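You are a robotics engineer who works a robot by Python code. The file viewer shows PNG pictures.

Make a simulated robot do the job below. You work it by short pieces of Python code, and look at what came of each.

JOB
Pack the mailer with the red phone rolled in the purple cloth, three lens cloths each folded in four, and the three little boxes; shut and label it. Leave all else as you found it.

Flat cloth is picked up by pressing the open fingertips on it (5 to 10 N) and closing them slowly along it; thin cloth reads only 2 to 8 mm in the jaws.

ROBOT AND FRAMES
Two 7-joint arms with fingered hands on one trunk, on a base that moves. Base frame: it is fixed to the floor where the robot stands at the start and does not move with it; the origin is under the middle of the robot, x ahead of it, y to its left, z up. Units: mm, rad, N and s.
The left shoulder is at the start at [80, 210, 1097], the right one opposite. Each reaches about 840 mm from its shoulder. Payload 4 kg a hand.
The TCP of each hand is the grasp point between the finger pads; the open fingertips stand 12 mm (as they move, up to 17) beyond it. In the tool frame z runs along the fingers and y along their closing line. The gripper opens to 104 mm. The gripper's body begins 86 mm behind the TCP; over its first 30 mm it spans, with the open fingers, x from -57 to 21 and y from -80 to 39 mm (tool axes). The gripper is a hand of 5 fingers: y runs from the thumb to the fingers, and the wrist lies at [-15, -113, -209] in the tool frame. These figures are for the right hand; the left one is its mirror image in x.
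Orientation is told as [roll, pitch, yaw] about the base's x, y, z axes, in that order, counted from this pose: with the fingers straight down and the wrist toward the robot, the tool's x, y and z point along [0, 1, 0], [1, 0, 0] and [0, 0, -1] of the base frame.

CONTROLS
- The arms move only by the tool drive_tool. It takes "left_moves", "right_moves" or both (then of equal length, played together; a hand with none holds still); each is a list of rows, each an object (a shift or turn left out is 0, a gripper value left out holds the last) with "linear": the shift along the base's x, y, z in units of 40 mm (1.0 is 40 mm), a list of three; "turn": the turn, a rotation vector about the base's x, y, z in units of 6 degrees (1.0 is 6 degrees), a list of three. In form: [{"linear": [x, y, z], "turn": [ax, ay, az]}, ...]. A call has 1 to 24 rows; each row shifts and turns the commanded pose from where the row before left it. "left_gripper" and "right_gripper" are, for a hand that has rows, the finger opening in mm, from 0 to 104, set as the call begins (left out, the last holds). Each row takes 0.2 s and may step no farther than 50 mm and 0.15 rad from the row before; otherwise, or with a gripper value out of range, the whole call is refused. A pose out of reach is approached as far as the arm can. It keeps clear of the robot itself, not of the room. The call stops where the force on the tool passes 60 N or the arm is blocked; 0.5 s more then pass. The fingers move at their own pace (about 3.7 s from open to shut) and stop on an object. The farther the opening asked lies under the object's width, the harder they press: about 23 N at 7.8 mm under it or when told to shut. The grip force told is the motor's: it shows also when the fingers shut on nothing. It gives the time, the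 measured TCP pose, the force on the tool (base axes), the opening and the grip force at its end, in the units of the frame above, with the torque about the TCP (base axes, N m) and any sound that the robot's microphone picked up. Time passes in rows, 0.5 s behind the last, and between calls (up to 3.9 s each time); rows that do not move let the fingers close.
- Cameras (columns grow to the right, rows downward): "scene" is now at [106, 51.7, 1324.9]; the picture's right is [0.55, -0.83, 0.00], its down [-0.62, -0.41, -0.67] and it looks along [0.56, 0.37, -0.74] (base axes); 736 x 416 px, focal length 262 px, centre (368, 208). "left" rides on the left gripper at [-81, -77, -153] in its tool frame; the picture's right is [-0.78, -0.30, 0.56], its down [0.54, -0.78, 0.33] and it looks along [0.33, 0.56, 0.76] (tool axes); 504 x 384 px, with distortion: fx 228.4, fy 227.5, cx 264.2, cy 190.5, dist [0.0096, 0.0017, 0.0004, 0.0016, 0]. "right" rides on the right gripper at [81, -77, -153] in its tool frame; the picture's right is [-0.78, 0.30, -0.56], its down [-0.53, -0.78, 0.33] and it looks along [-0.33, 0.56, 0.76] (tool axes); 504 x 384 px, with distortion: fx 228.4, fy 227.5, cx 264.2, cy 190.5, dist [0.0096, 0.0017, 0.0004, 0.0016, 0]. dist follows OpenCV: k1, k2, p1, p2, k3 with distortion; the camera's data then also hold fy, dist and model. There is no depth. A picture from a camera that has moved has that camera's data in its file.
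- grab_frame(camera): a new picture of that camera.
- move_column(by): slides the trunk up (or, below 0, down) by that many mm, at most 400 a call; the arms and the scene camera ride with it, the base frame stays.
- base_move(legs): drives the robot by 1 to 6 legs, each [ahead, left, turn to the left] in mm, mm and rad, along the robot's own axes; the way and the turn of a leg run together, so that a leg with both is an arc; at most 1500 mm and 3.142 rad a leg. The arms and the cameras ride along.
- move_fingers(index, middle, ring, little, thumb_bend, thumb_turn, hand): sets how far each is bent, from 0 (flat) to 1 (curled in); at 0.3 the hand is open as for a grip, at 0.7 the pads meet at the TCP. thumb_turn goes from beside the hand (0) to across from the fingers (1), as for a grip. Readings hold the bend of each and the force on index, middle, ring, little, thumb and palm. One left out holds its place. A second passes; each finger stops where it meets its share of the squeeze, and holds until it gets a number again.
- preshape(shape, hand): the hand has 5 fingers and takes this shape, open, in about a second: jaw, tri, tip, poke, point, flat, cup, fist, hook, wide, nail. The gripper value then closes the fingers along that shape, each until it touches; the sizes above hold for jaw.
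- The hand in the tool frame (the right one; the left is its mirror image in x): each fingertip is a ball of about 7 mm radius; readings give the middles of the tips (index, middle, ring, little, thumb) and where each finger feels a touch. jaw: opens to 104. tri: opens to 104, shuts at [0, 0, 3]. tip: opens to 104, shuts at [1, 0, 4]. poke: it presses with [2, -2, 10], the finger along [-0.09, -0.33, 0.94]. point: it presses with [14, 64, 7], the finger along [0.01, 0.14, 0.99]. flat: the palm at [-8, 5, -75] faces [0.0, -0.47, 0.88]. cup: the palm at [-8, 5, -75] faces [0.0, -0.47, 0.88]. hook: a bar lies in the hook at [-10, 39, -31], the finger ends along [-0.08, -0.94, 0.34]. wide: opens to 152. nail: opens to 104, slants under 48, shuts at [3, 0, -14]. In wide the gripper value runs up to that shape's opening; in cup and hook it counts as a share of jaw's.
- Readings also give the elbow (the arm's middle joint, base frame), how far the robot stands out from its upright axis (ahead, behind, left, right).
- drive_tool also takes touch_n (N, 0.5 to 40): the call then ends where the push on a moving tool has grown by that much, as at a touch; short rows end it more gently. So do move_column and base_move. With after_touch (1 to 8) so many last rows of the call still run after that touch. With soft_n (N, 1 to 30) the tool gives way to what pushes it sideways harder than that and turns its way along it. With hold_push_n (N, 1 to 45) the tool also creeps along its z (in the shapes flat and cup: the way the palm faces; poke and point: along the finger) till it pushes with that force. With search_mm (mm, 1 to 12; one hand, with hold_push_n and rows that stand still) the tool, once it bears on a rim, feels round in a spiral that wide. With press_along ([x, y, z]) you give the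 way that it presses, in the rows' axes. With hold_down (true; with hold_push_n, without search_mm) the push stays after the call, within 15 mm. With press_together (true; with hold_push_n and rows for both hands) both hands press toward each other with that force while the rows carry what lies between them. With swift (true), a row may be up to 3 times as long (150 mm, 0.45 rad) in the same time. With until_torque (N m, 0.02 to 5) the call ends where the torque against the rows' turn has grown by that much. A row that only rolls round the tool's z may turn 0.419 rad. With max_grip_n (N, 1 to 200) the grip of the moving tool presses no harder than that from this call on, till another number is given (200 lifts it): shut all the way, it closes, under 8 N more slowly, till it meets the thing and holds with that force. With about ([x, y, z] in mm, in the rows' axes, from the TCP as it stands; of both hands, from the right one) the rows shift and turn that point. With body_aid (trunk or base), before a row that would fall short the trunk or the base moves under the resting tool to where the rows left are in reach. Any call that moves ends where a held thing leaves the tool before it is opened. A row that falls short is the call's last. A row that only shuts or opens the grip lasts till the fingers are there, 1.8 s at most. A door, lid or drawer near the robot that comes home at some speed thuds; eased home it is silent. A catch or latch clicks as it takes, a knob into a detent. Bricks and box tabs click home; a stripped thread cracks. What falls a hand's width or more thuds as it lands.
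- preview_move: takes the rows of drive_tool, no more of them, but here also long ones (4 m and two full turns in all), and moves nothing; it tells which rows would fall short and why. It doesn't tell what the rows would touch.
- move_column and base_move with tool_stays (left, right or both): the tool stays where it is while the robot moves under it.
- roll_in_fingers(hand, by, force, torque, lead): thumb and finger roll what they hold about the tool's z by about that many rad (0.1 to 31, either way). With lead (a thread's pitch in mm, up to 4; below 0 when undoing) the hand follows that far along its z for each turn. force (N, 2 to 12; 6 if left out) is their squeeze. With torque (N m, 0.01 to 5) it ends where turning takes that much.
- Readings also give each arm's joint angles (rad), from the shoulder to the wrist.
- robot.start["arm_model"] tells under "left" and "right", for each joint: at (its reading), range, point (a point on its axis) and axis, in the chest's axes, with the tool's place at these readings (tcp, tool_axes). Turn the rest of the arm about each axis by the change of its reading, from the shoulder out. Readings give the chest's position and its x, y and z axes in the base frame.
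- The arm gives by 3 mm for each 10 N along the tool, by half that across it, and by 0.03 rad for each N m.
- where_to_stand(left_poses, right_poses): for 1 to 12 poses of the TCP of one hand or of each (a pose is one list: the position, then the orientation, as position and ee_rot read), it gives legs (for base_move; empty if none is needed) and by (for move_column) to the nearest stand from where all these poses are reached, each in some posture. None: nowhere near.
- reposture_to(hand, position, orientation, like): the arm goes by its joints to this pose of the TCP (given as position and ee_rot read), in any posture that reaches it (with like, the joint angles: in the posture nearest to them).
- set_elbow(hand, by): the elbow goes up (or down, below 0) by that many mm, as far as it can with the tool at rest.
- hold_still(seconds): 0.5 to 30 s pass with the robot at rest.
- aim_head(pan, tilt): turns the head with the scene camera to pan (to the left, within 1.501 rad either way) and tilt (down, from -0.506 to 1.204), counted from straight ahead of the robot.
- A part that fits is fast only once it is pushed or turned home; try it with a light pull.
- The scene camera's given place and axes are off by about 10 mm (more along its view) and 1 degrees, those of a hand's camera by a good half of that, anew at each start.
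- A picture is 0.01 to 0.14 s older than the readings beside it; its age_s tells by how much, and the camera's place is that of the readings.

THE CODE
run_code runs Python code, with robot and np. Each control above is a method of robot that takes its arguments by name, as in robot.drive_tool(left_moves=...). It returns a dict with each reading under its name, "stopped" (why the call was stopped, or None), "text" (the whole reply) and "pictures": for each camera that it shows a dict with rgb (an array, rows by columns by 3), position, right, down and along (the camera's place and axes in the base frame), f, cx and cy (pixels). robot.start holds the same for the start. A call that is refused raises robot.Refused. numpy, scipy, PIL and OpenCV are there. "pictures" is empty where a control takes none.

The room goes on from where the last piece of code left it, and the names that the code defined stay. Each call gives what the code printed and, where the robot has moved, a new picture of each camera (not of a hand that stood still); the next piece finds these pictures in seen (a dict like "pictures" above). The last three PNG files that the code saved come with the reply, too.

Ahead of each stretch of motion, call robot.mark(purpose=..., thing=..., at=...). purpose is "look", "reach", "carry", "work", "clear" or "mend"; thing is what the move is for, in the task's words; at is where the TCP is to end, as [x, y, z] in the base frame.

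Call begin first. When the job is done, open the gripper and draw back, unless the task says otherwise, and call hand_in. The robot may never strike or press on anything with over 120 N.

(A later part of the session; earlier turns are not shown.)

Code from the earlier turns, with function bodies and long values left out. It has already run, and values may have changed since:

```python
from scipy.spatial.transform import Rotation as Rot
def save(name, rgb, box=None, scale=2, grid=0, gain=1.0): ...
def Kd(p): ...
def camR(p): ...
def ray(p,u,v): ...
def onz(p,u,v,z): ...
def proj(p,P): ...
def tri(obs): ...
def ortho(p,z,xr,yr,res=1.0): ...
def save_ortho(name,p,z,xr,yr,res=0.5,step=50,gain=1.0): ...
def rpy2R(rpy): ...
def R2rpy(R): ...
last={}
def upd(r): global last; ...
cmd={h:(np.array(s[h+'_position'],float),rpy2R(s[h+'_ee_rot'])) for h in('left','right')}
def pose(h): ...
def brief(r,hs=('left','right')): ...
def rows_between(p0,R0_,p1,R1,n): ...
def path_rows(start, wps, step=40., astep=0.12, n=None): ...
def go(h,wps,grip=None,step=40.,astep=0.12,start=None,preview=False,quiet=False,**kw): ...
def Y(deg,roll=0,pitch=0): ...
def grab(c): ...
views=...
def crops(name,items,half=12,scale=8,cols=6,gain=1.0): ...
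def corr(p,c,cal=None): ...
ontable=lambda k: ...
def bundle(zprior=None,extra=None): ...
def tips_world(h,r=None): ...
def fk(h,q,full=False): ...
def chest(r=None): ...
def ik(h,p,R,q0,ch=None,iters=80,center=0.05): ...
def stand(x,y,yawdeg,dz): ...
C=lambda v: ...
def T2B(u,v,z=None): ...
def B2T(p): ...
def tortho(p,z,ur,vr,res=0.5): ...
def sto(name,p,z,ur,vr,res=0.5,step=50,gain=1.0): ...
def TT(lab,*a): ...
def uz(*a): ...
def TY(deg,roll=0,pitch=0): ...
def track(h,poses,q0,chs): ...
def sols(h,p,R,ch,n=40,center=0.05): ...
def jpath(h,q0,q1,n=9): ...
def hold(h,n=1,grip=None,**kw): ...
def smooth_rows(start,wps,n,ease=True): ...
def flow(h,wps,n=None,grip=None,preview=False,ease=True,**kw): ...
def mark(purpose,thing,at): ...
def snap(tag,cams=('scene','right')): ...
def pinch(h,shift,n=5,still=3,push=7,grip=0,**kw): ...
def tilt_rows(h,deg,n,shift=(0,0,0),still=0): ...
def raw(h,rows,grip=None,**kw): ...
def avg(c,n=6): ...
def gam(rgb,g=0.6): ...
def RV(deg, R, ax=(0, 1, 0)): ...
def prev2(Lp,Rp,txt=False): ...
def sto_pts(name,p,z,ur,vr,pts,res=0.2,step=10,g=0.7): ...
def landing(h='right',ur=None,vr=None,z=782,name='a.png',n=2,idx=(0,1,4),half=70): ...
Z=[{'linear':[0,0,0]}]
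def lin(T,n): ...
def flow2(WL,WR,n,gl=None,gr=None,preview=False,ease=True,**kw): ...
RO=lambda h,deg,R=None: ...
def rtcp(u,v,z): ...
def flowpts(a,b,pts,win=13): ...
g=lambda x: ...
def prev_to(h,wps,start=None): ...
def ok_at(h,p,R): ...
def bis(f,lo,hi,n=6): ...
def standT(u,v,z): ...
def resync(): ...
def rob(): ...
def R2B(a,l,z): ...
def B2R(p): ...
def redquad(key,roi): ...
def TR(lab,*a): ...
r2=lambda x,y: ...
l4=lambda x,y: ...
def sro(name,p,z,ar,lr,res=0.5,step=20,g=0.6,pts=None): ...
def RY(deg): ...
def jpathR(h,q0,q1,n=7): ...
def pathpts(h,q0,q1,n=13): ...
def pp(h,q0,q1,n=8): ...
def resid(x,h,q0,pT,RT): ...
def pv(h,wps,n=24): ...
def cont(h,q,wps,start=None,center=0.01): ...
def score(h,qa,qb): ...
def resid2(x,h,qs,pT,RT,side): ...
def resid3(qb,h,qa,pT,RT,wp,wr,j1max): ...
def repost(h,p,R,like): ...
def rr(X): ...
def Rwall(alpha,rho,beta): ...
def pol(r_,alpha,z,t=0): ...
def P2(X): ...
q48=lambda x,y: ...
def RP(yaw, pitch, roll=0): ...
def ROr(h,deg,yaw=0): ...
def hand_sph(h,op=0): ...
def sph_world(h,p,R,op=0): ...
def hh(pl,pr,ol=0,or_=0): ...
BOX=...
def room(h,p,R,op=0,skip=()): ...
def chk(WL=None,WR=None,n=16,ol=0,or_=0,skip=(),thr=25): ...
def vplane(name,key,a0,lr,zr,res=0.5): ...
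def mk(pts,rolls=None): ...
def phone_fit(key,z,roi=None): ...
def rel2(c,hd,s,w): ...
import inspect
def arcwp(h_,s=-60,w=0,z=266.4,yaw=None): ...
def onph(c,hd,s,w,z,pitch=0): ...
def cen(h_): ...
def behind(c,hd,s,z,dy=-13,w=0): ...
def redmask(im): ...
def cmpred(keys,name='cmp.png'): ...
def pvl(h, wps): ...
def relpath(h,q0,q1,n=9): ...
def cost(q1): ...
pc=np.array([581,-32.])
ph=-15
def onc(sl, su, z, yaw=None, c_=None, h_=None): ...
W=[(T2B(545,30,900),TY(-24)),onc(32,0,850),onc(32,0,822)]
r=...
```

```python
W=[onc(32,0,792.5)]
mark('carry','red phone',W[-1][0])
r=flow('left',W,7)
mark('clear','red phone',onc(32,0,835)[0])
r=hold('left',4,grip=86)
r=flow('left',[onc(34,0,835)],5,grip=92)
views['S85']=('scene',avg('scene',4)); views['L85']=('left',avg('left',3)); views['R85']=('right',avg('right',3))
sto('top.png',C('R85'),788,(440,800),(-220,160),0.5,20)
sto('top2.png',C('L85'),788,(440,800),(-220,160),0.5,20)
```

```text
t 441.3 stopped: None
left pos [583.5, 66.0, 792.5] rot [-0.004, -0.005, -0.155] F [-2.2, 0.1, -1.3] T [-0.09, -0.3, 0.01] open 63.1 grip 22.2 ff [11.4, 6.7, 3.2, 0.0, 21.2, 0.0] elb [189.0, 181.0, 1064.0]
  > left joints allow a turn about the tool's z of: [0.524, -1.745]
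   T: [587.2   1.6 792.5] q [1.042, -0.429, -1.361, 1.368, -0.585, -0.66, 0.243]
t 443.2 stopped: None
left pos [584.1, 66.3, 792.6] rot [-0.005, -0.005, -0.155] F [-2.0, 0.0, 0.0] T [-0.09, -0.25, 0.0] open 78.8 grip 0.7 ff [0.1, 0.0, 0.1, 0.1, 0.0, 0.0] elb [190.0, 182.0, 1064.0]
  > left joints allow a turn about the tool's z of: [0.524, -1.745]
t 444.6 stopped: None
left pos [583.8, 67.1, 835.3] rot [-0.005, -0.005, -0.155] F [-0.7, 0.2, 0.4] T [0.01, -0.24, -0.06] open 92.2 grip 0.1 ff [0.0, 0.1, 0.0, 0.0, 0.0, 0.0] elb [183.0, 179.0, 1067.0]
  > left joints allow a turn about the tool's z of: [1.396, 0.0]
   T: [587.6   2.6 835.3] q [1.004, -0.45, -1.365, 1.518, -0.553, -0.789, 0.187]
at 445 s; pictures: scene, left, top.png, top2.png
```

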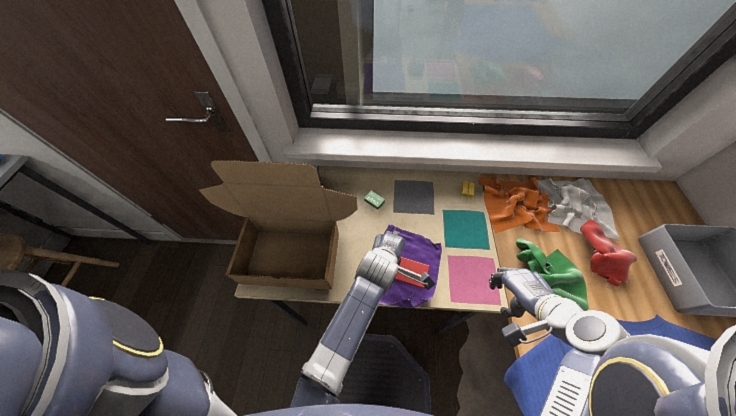

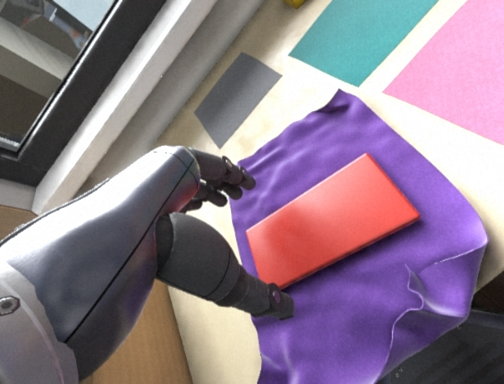

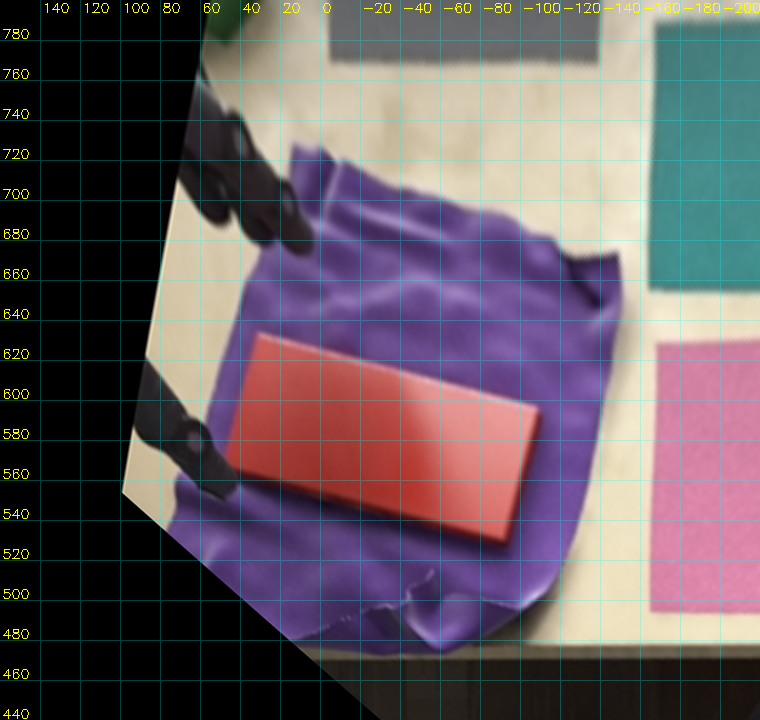

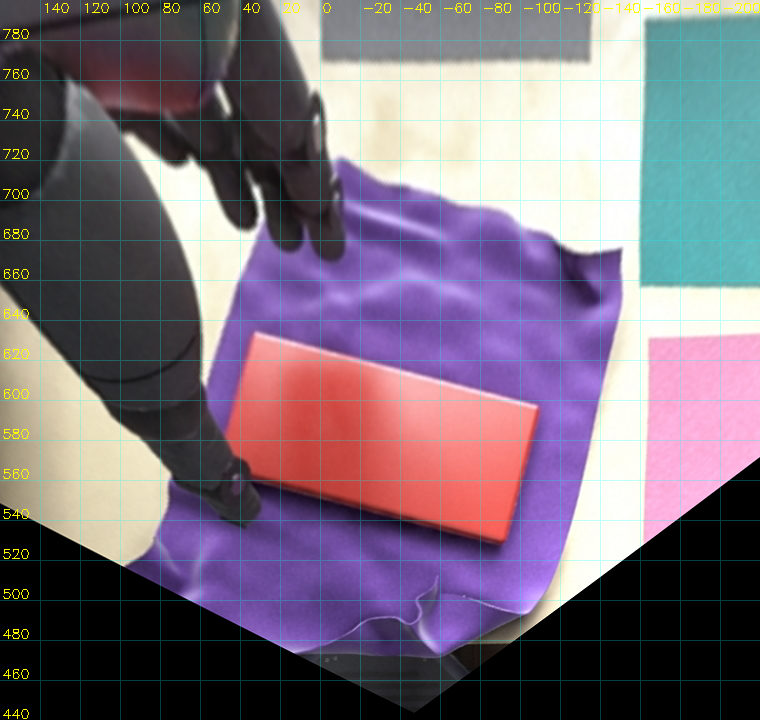

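```python
save('a.png',gam(views['L85'][1]['rgb'],0.8),(230,180,504,384),4,20)
save('b.png',gam(views['R85'][1]['rgb'],0.8),(0,0,250,190),4,20)
save('c.png',gam(views['S70'][1]['rgb'],0.8),(430,90,580,220),6,10)
print(BOX)
```

```text
{'front': ((511, 515), (174, 442), (780, 872)), 'back': ((679, 684), (174, 442), (780, 872)), 'rightw': ((511, 683), (174, 185), (780, 872)), 'leftw': ((511, 683), (432, 442), (780, 872)), 'lid': ((680, 690), (186, 428), (872, 1125)), 'dustR': ((680, 690), (107, 190), (895, 1030)), 'dustL': ((680, 690), (425, 511), (895, 1030)), 'table': ((479, 968), (-321, 445), (750, 780)), 'sill': ((942, 1100), (-900, 500), (845, 885)), 'wood': ((0, 968), (-1100, -312), (740, 790))}
at 445 s; pictures: a.png, b.png, c.png
```

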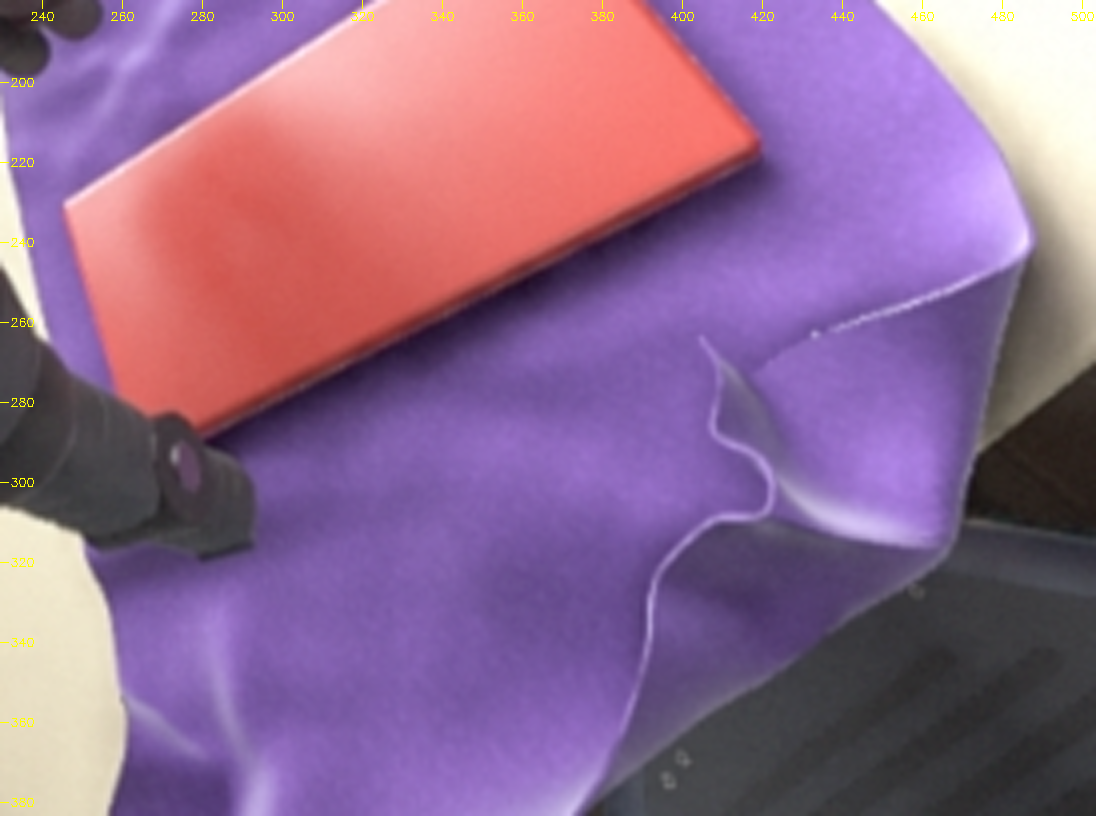

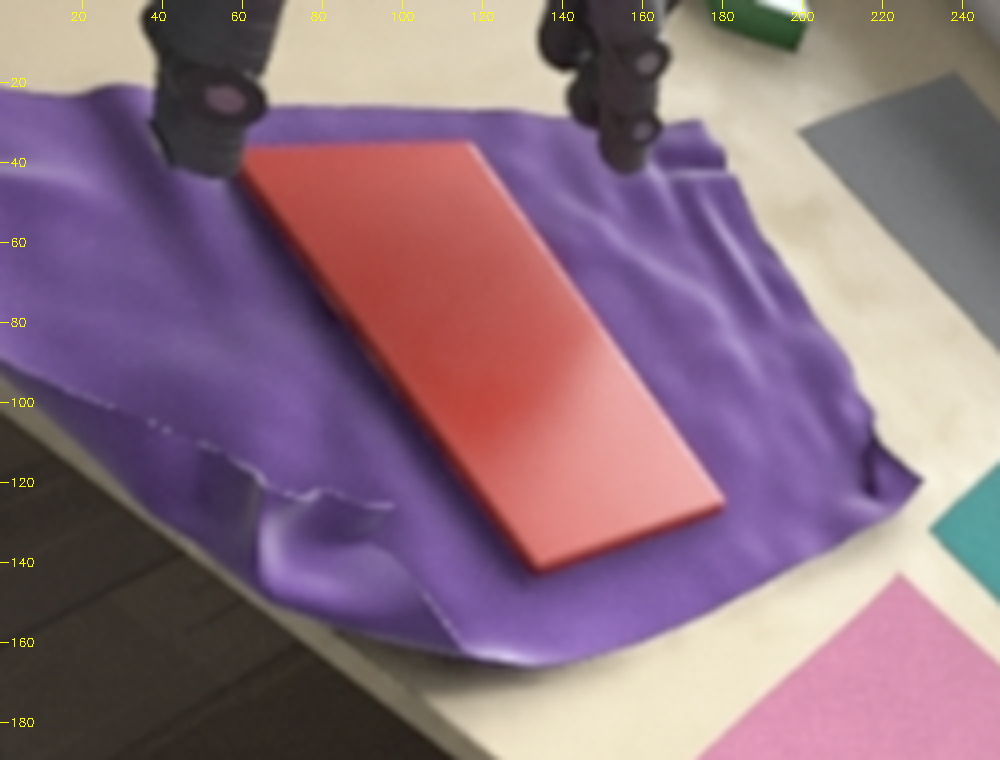

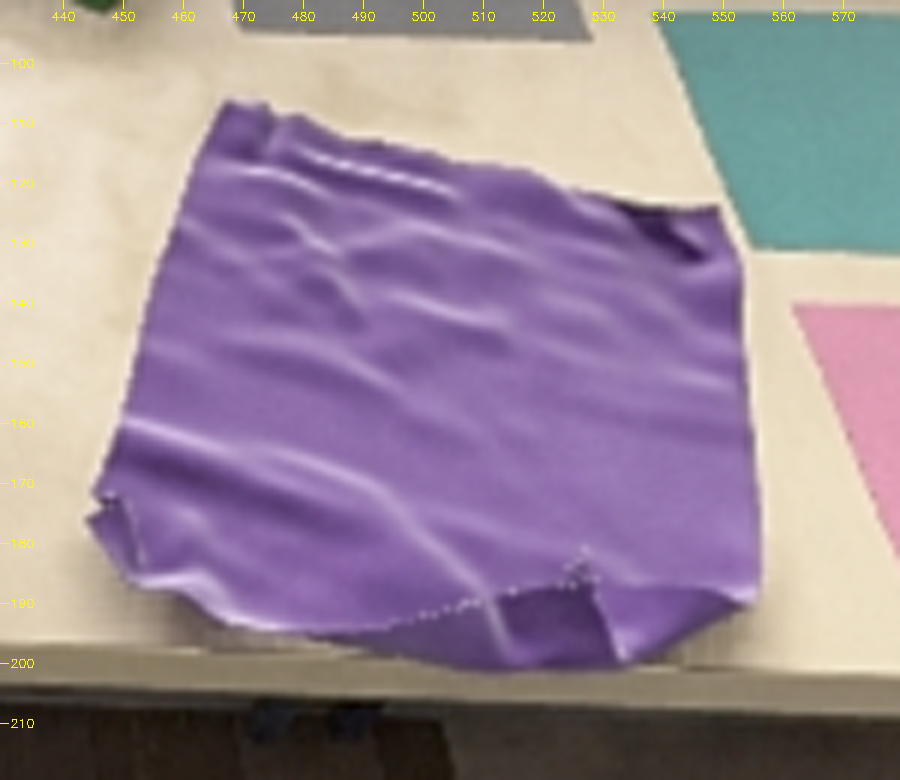

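```python
TT('corner',('L85',404.5,263.5),('R85',97,125.5),('S70',527,181))
TT('corner2',('L85',404.5,263.5),('R85',97,125.5))
TT('side fold',('L85',487,240),('R85',135,165),('S70',555.5,189))
TT('pleat',('L85',421,306),('R85',64,120))
TT('base',('L85',465,316),('R85',66,146),('S70',533,199))
def curve3(kA,ptsA,kB,ptsB):
    ptsB=np.array(ptsB,float); t=np.linspace(0,len(ptsB)-1,400); cb=np.c_[np.interp(t,np.arange(len(ptsB)),ptsB[:,0]),np.interp(t,np.arange(len(ptsB)),ptsB[:,1])]
    for u,w in ptsA:
        zs=np.arange(778,840,0.5); X=np.array([onz(C(kA),u,w,z) for z in zs]); uv=proj(C(kB),X)
        d=np.linalg.norm(uv[:,None]-cb[None],axis=2).min(1); k=d.argmin(); print((u,w),B2T(X[k]),'res %.1f'%d[k])
curve3('L85',[(405,311),(393,325),(391,345),(385,365),(378,378)],'R85',[(64,120),(50,111),(38,105),(20,97),(0,89)])
print('with S70'); curve3('L85',[(405,311),(393,325),(391,345),(385,365),(378,378)],'S70',[(527,186),(515,189),(500,192),(490,194),(470,193),(462,187)])
save('a.png',gam(views['S83'][1]['rgb'],0.8),(350,220,460,320),8,10)
save('b.png',gam(views['S85'][1]['rgb'],0.8),(350,220,460,320),8,10)
save('c.png',gam(views['L84'][1]['rgb'],0.8),(200,230,504,384),3,20)
```

```text
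corner [512.2 -58.3 793.7] [0.4, 0.3, 0.2]
corner2 [511.8 -58.7 795.2] [0.0, 0.0]
side fold [ 500.7 -108.9  788.1] [8.3, 8.4, 0.7]
pleat [488.5 -46.2 809.3] [0.7, 0.7]
base [473.9 -59.7 792.1] [0.9, 0.8, 0.5]
(405, 311) [491.8 -36.5 797.5] res 0.1
(393, 325) [490.2 -24.4 797. ] res 0.0
(391, 345) [483.5 -16.5 804.5] res 0.0
(385, 365) [478.3  -6.3 806.5] res 0.1
(378, 378) [475.6   2.7 804.5] res 0.1
with S70
(405, 311) [491.8 -36.6 798.5] res 0.1
(393, 325) [490.2 -23.9 794. ] res 0.1
(391, 345) [483.4 -16.  802. ] res 0.1
(385, 365) [478.3  -6.2 806. ] res 0.0
(378, 378) [475.7   2.  806.5] res 0.0
at 445 s; pictures: a.png, b.png, c.png
```

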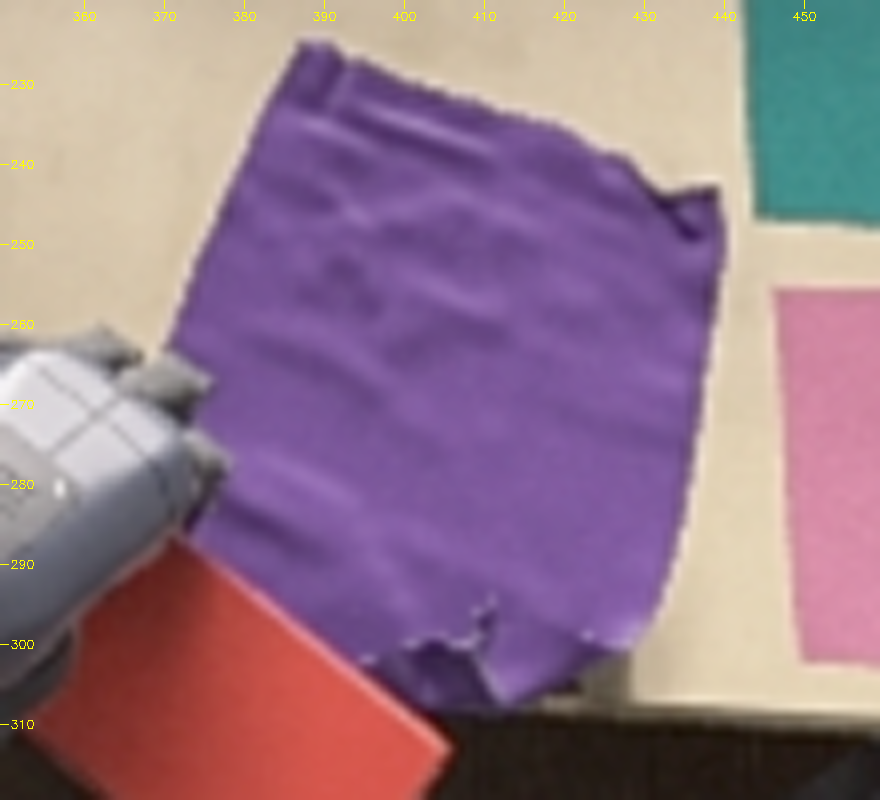

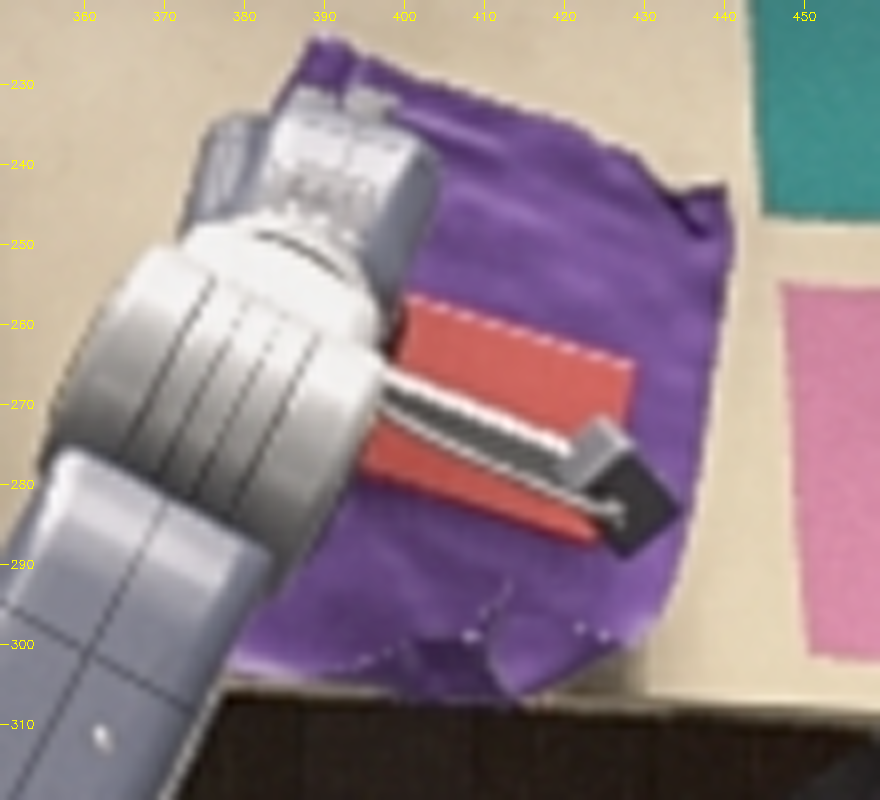

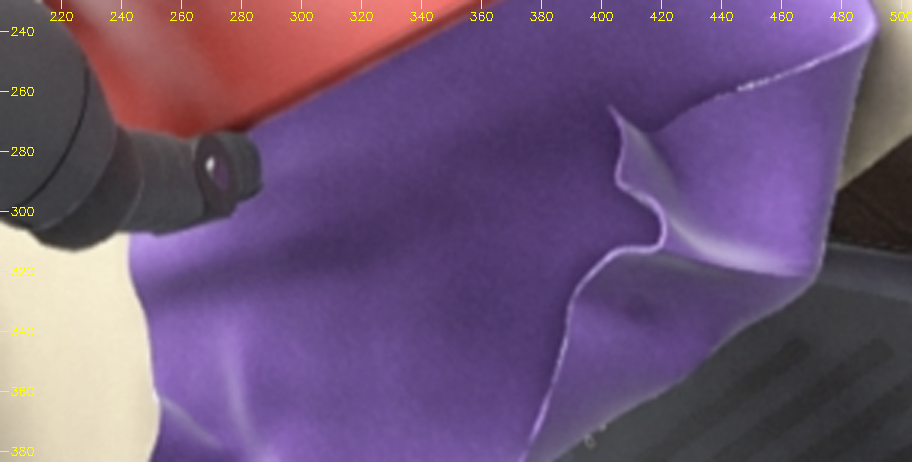

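```python
def ROT(h,deg,yaw=-15,pitch=0):
    R=TY(yaw)@Rot.from_rotvec([-np.radians(pitch),0,0]).as_matrix()
    ax=TY(yaw)[:,1]
    return Rot.from_rotvec(ax*np.radians(deg if h=='right' else -deg)).as_matrix()@R
print(np.round(ROT('right',25,0)[:,2],2),np.round(RO('right',25)[:,2],2))
for d in (120,140,160,180):
    print(d,[ (a,hh((T2B(500,d/2,800),ROT('left',a,0)),(T2B(500,-d/2,800),ROT('right',a,0)),30,30)[0]) for a in (10,15,20,25,30,35)])
for k in ('SPH','SP'):
    if k in globals(): print(k,globals()[k])
```

```text
[-0.1  0.4 -0.9] [-0.1  0.4 -0.9]
120 [(10, -44), (15, -15), (20, 14), (25, 44), (30, 75), (35, 91)]
140 [(10, -24), (15, 5), (20, 34), (25, 64), (30, 95), (35, 111)]
160 [(10, -4), (15, 25), (20, 54), (25, 84), (30, 115), (35, 131)]
180 [(10, 16), (15, 45), (20, 74), (25, 104), (30, 135), (35, 151)]
at 445 s; pictures: none, as the robot has not moved
```

```python
pc=np.array([581.5,-30.]); ph=-14.7
def cf(su,sl,z): 
    p=rel2(pc,ph,su,sl); return T2B(p[0],p[1],z)
def tocf(X):
    t=B2T(X); d=t[:2]-pc; a=np.radians(ph); return np.array([d@[np.cos(a),np.sin(a)],d@[-np.sin(a),np.cos(a)],t[2]]).round(1)
RLf=ROT('left',18,-10); RRf=ROT('right',28,-15)
WL=[(T2B(540,40,860),ROT('left',10,-13)),(T2B(488,62,842),RLf)]
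WR=[(T2B(490,-140,890),ROT('right',18,-5)),(T2B(497,-60,842),RRf)]
chk(WL,WR,14,60,60)
full_L=WL+[(cf(-114,65,800),RLf),(cf(-50,65,850),RLf),(cf(36,65,805),RLf)]
full_R=WR+[(cf(-76,-43,798),RRf),(cf(-50,-80,850),RRf),(cf(36,-82,805),RRf)]
flow2(WL,WR,14,preview=True); print(pv('left',full_L),'|',pv('right',full_R)); chk(full_L,full_R,24,30,30,skip=('table',))
```

```text
hand-hand min (30, 25, 25) row 14 | tcp dist [278, 262, 240, 216, 191, 165, 138, 122]
   left {}
   right {}
max step 19 mm 0.055 rad: every row is in reach
every row is in reach | every row is in reach
hand-hand min (18, 25, 25) row 14 | tcp dist [278, 262, 240, 217, 196, 161, 132, 111, 123, 145, 151, 150, 147]
   left {'dustR': ((16, 16), 23)}
   right {}
at 445 s; pictures: scene
```

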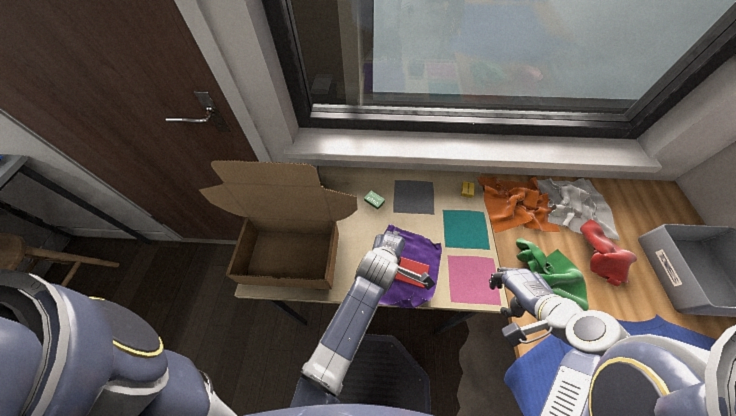

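```python
RLf=ROT('left',18,-10); RRf=ROT('right',31,-15)
WL=[(T2B(540,40,860),ROT('left',10,-13)),(T2B(488,62,842),RLf)]
WR=[(T2B(490,-140,890),ROT('right',20,-5)),(T2B(497,-60,842),RRf)]
mark('reach','purple cloth',WL[-1][0])
upd(robot.preshape(shape='tip',hand='left')); upd(robot.preshape(shape='tip',hand='right'))
r=flow2(WL,WR,14,gl=38,gr=38)
print(r['left_fingertips'],r['right_fingertips'])
views['L86']=('left',avg('left',3)); views['R86']=('right',avg('right',3)); views['S86']=('scene',avg('scene',3))
save('a.png',gam(views['L86'][1]['rgb'],0.8),(100,80,504,384),2.5,20)
save('b.png',gam(views['R86'][1]['rgb'],0.8),(0,80,404,384),2.5,20)
print([B2T(x) for x in tips_world('left')],[B2T(x) for x in tips_world('right')])
```

```text
t 449.7 stopped: None
left pos [475.4, 117.6, 842.7] rot [-0.316, -0.005, -0.061] F [-0.5, 0.1, 0.9] T [-0.06, -0.11, 0.05] open 39.8 grip 0.0 ff [0.0, 0.1, 0.0, 0.1, 0.0, 0.0] elb [75.0, 213.0, 1111.0]
right pos [497.2, -2.4, 844.1] rot [0.539, -0.002, -0.152] F [-2.1, 0.7, 2.3] T [-0.37, 0.06, -0.14] open 37.6 grip 0.0 ff [0.0, 0.0, 0.0, 0.1, 0.0, 0.1] elb [91.0, -75.0, 1132.0]
  > left joints allow a turn about the tool's z of: [5.411, 0.0]
  > right joints allow a turn about the tool's z of: [0.0, -2.618]
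   left T: [485.4  64.7 842.7] q [0.335, -0.67, -0.494, 1.852, 0.129, -0.632, -0.182]
   right T: [493.9 -56.9 844.1] q [0.358, -0.764, -0.14, 1.866, 0.737, -0.525, -0.38]
[[0.5, 25.7, 4.1], [9.3, -3.5, -47.0], [24.4, -6.8, -56.5], [36.7, -7.8, -61.7], [0.4, -28.2, 1.9]] [[-0.3, 26.2, 3.9], [-9.3, -3.7, -47.0], [-25.5, -7.1, -56.4], [-36.3, -8.2, -61.5], [-1.0, -25.5, 2.9]]
[array([510.6,  59.6, 838.8]), array([485.8,  88.5, 884.5]), array([485.4, 106.1, 888.8]), array([486.7, 119.4, 889.9]), array([457.6,  69.3, 840.6])] [array([519.7, -62. , 840.7]), array([482. , -87. , 879.7]), array([ 473.8, -104.2,  879.4]), array([ 469.7, -115.4,  878.2]), array([469.5, -49.7, 841. ])]
at 450 s; pictures: scene, right, left, a.png, b.png
```

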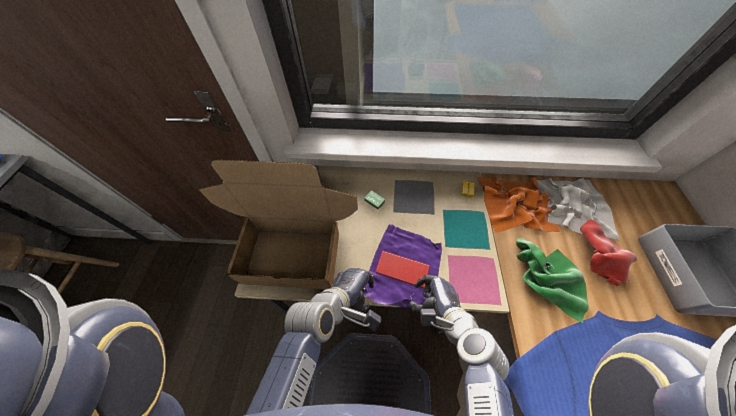

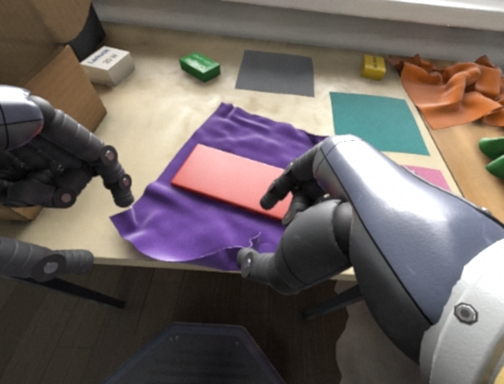

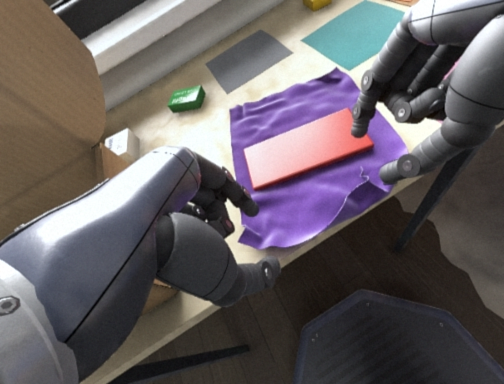

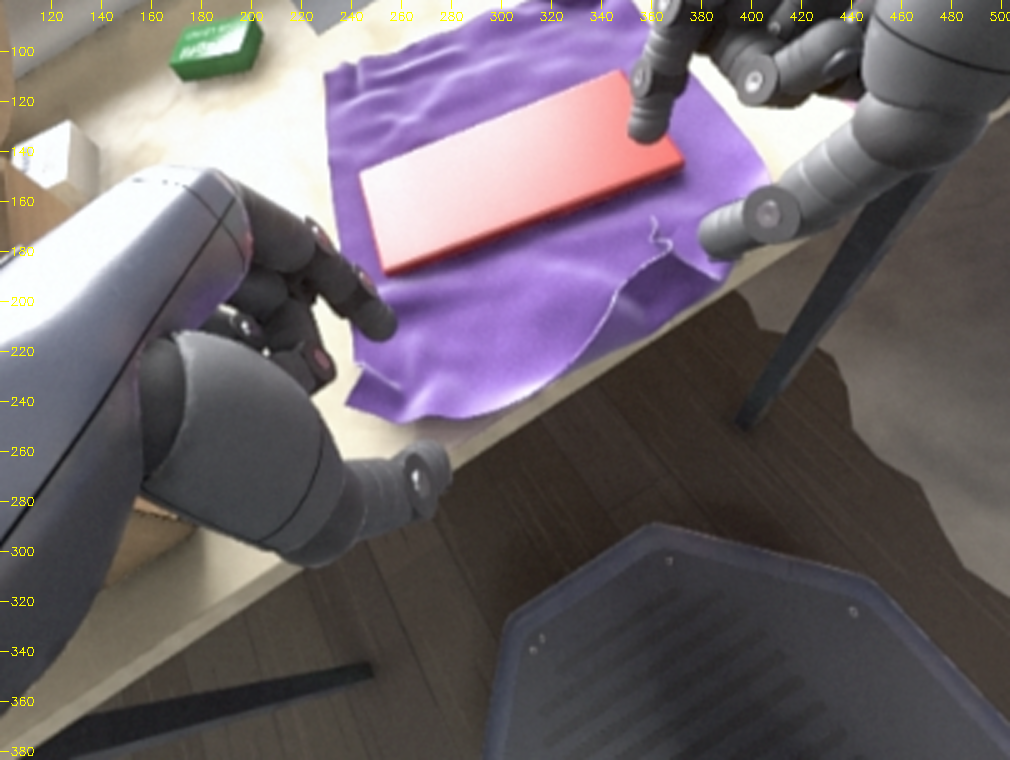

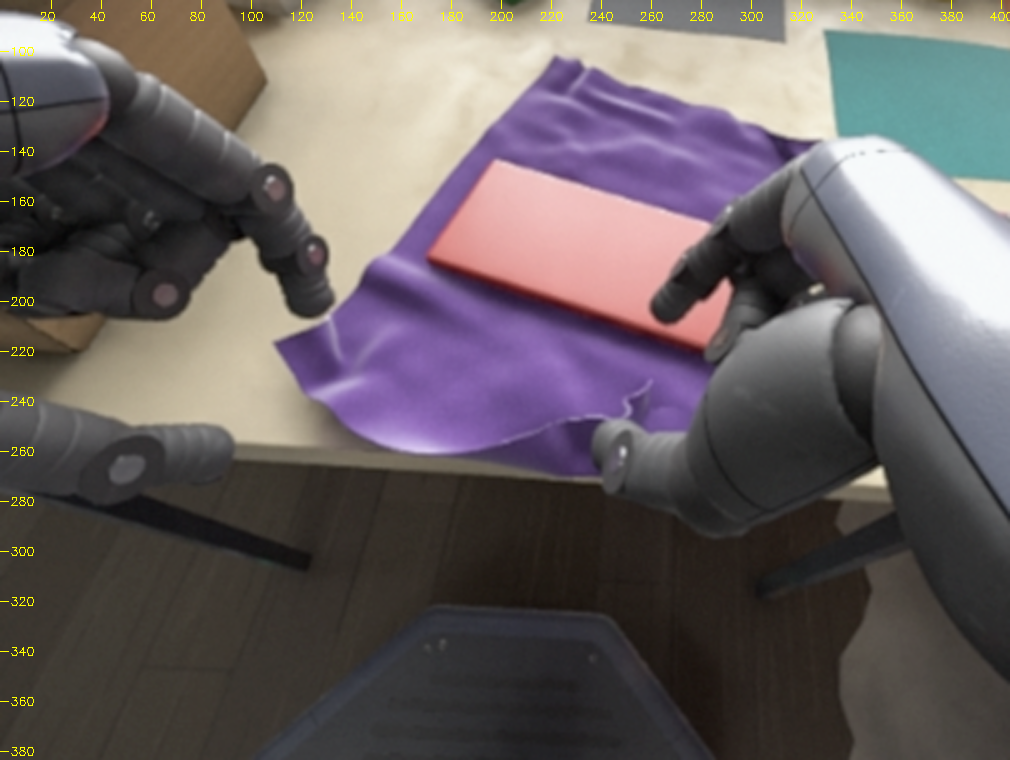

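```python
resync()
TT('left corner',('L86',237.5,241.5),('R86',109.5,216.5))
TT('left corner+S70',('L86',237.5,241.5),('R86',109.5,216.5),('S70',444,176))
TT('left notch',('L86',245,227),('R86',131,206))
TT('right corner',('L86',360,165.5),('R86',260,232))
curve3('L86',[(248,245),(259,248),(270,247),(280,247),(300,242),(320,232),(340,208),(352,190),(366,177)],'R86',[(109.5,216.5),(119,236),(140,250),(160,258),(180,260),(200,255),(220,249),(245,245),(252,240),(260,232)])
print('S70');curve3('L86',[(248,245),(259,248),(270,247),(280,247),(300,242),(320,232)],'S70',[(444,176),(452,186),(462,186),(470,193),(490,194),(500,192),(515,189)])
```

```text
left corner [516.7  95.2 790.8] [0.2, 0.2]
left corner+S70 [513.6  92.2 796.8] [1.7, 0.9, 0.9]
left notch [532.1  82.  784.6] [1.5, 1.5]
right corner [512.1 -58.8 794.5] [0.9, 0.9]
(248, 245) [506.9  86.8 790.5] res 0.1
(259, 248) [497.   77.9 791.5] res 0.1
(270, 247) [491.5  67.6 791.5] res 0.1
(280, 247) [487.7  59.1 786.5] res 0.1
(300, 242) [481.2  39.2 785.5] res 0.0
(320, 232) [479.4  16.6 783.5] res 0.6
(340, 208) [482.3 -10.2 802.5] res 0.0
(352, 190) [501.2 -39.8 778.5] res 0.4
(366, 177) [491.4 -46.7 810.5] res 0.1
S70
(248, 245) [504.4  85.8 796. ] res 0.1
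(259, 248) [497.4  78.1 790.5] res 0.1
(270, 247) [486.6  66.4 804. ] res 0.0
(280, 247) [482.2  58.3 801.5] res 0.1
(300, 242) [477.1  39.6 797.5] res 0.0
(320, 232) [473.2  19.  802.5] res 0.0
at 450 s; pictures: none, as the robot has not moved
```

```python
RLf=ROT('left',16,-22); RRf=ROT('right',15,42)
WL=[(T2B(501,71,815),RLf),(T2B(503,70,794),RLf)]
WR=[(T2B(500,-55,828),RRf),(T2B(501,-53.5,801),RRf)]
chk(WL,WR,12,36,36,skip=('table',)); flow2(WL,WR,12,preview=True)
RL2=ROT('left',14,-8); RR2=ROT('right',20,15)
aL=[(cf(-85,72,830),RLf),(cf(-45,72,852),ROT('left',15,-15)),(cf(5,72,838),RL2),(cf(34,72,806),RL2)]
aR=[(cf(-70,-65,832),RRf),(cf(-42,-84,853),ROT('right',18,28)),(cf(5,-88,838),RR2),(cf(34,-88,806),RR2)]
print(tocf(WL[-1][0]),tocf(WR[-1][0]))
chk(WL+aL,WR+aR,24,10,10,skip=('table',)); print(pv('left',WL+aL),pv('right',WR+aR))
```

```text
hand-hand min (38, 25, 25) row 0 | tcp dist [122, 124, 126, 128, 128, 128, 124]
   left {'front': ((24, 20), 12), 'rightw': ((24, 20), 12)}
   right {}
max step 17 mm 0.104 rad: every row is in reach
[-101.3   76.8  794. ] [-71.9 -43.2 801. ]
hand-hand min (38, 25, 25) row 0 | tcp dist [122, 125, 128, 130, 135, 125, 117, 124, 145, 158, 163, 161, 160]
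   left {'front': ((24, 20), 8), 'rightw': ((24, 18), 8), 'dustR': ((12, 16), 22)}
   right {}
every row is in reach every row is in reach
at 450 s; pictures: scene
```

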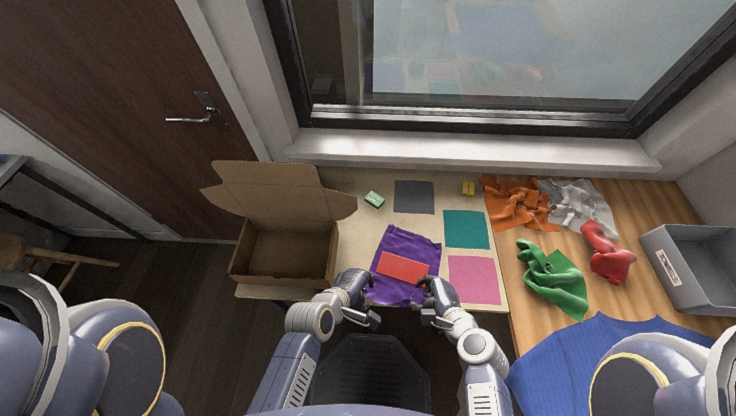

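```python
WL=[(T2B(501,71,815),RLf),(T2B(503,70,793.5),RLf)]
mark('reach','purple cloth',WL[-1][0])
r=flow2(WL,WR,12,gl=35,gr=35)
views['L87']=('left',avg('left',3)); views['R87']=('right',avg('right',3))
save('a.png',gam(views['L87'][1]['rgb'],0.8),(150,100,504,384),2.5,20)
save('b.png',gam(views['R87'][1]['rgb'],0.8),(50,100,404,384),2.5,20)
print([B2T(x) for x in tips_world('left')[[0,4]]],[B2T(x) for x in tips_world('right')[[0,4]]])
```

```text
t 452.6 stopped: None
left pos [492.9, 125.0, 793.7] rot [-0.279, 0.004, -0.277] F [0.3, 0.8, 1.6] T [-0.12, 0.02, -0.02] open 33.3 grip 0.1 ff [0.0, 0.0, 0.0, 0.0, 0.0, 0.0] elb [116.0, 256.0, 1073.0]
right pos [505.3, 1.4, 800.6] rot [0.26, 0.002, 0.843] F [-0.3, -1.2, 2.0] T [-0.16, 0.2, 0.05] open 35.7 grip 0.1 ff [0.1, 0.1, 0.0, 0.0, 0.0, 0.0] elb [187.0, -150.0, 1060.0]
  > left joints allow a turn about the tool's z of: [3.142, -0.349]
  > right joints allow a turn about the tool's z of: [1.222, -2.793]
   left T: [503.6  70.2 793.7] q [0.178, -0.452, -0.384, 1.646, 0.353, -0.672, -0.389]
   right T: [502.4 -54.1 800.6] q [-0.105, -0.353, 0.143, 1.649, 0.754, -1.068, -0.963]
[array([525.2,  60.6, 789.1]), array([479.8,  78.3, 790.8])] [array([519.5, -36.7, 795.8]), array([483.6, -71.3, 797.6])]
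at 453 s; pictures: scene, right, left, a.png, b.png
```

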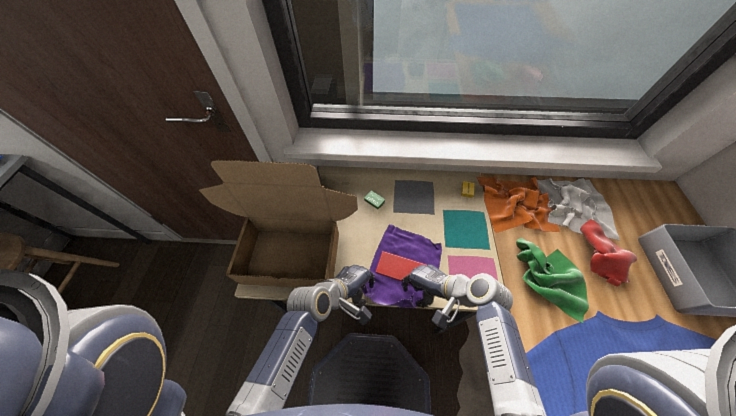

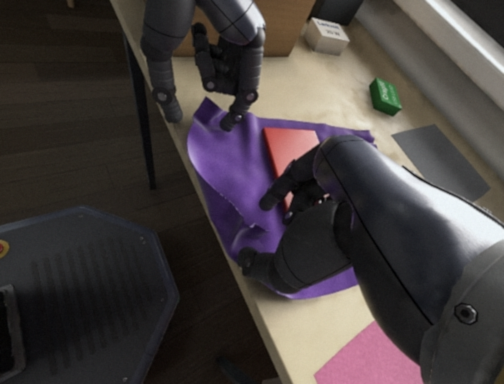

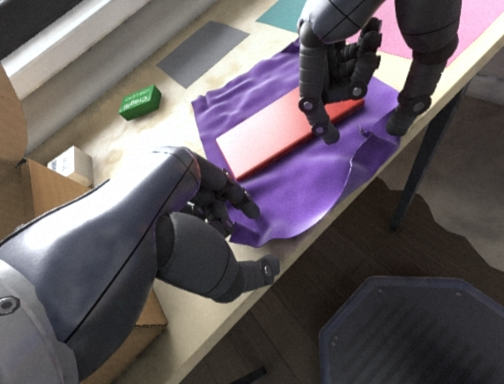

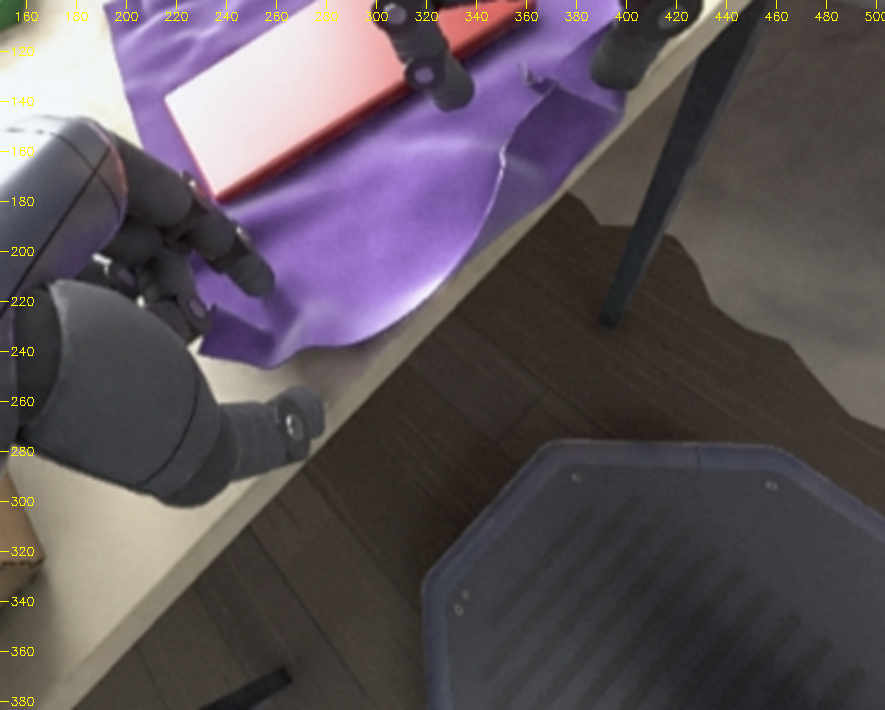

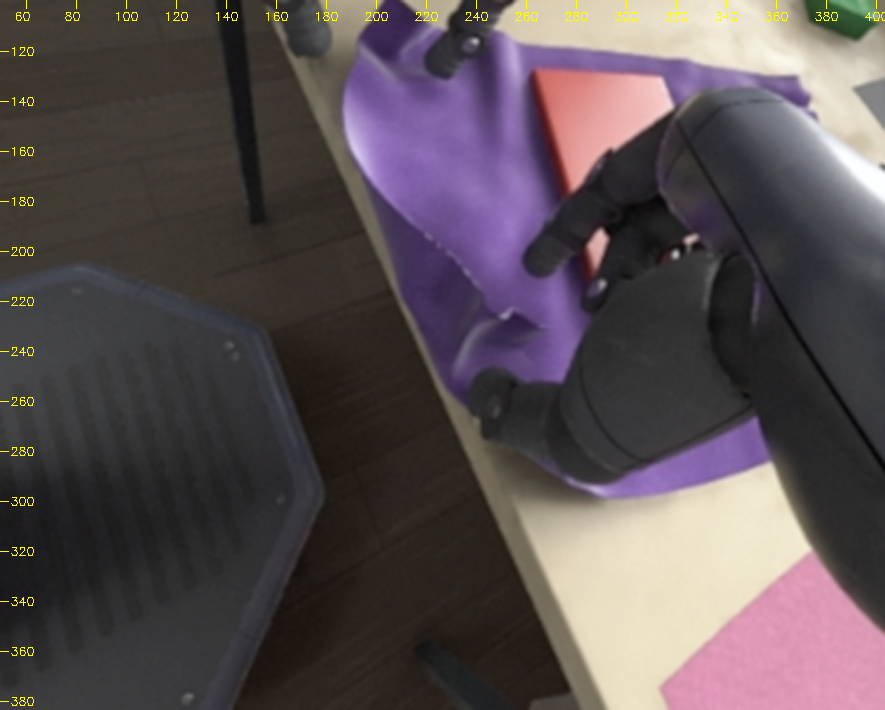

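```python
def raw2(rl,rr,gl=None,gr=None,**kw):
    a=dict(left_moves=rl,right_moves=rr)
    if gl is not None: a['left_gripper']=float(gl)
    if gr is not None: a['right_gripper']=float(gr)
    r=upd(robot.drive_tool(**a,**kw))
    for h,rows in (('left',rl),('right',rr)):
        R=cmd[h][1]
        for row in rows: R=Rot.from_rotvec(np.radians(np.array(row.get('turn',[0,0,0]),float)*6)).as_matrix()@R
        cmd[h]=pose(h) if r['stopped'] else (pose(h)[0],R)
    brief(r)
    for h in cmd: print('  ',h,'T:',B2T(last[h+'_position']),'touch',r.get(h+'_touch'))
    return r
mark('work','purple cloth',cmd['left'][0])
r=raw2(lin((0,0,-1.5),1)+Z*8,lin((0,0,-1.5),1)+Z*8,gl=0,gr=0,max_grip_n=7)
views['L88']=('left',avg('left',3)); views['R88']=('right',avg('right',3))
save('a.png',gam(views['L88'][1]['rgb'],0.8),(150,100,504,384),2.5,20)
save('b.png',gam(views['R88'][1]['rgb'],0.8),(50,70,404,354),2.5,20)
```

```text
t 454.9 stopped: None
left pos [492.6, 125.2, 792.9] rot [-0.279, 0.004, -0.277] F [0.3, 0.1, 3.1] T [-0.01, -0.09, -0.01] open 0.0 grip 7.0 ff [0.0, 0.0, 0.2, 0.1, 3.0, 0.0] elb [116.0, 256.0, 1073.0]
right pos [504.9, 1.7, 799.3] rot [0.26, 0.002, 0.841] F [-0.9, -1.5, 3.0] T [-0.25, 0.12, 0.08] open 0.0 grip 7.2 ff [0.0, 0.1, 0.0, 0.1, 0.0, 0.1] elb [187.0, -150.0, 1060.0]
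  > left joints allow a turn about the tool's z of: [3.142, -0.349]
  > right joints allow a turn about the tool's z of: [1.222, -2.793]
   left T: [503.4  70.4 792.9] touch [None, None, None, None, [5.0, -14.2, 11.7]]
   right T: [502.  -53.7 799.3] touch None
at 455 s; pictures: scene, right, left, a.png, b.png
```

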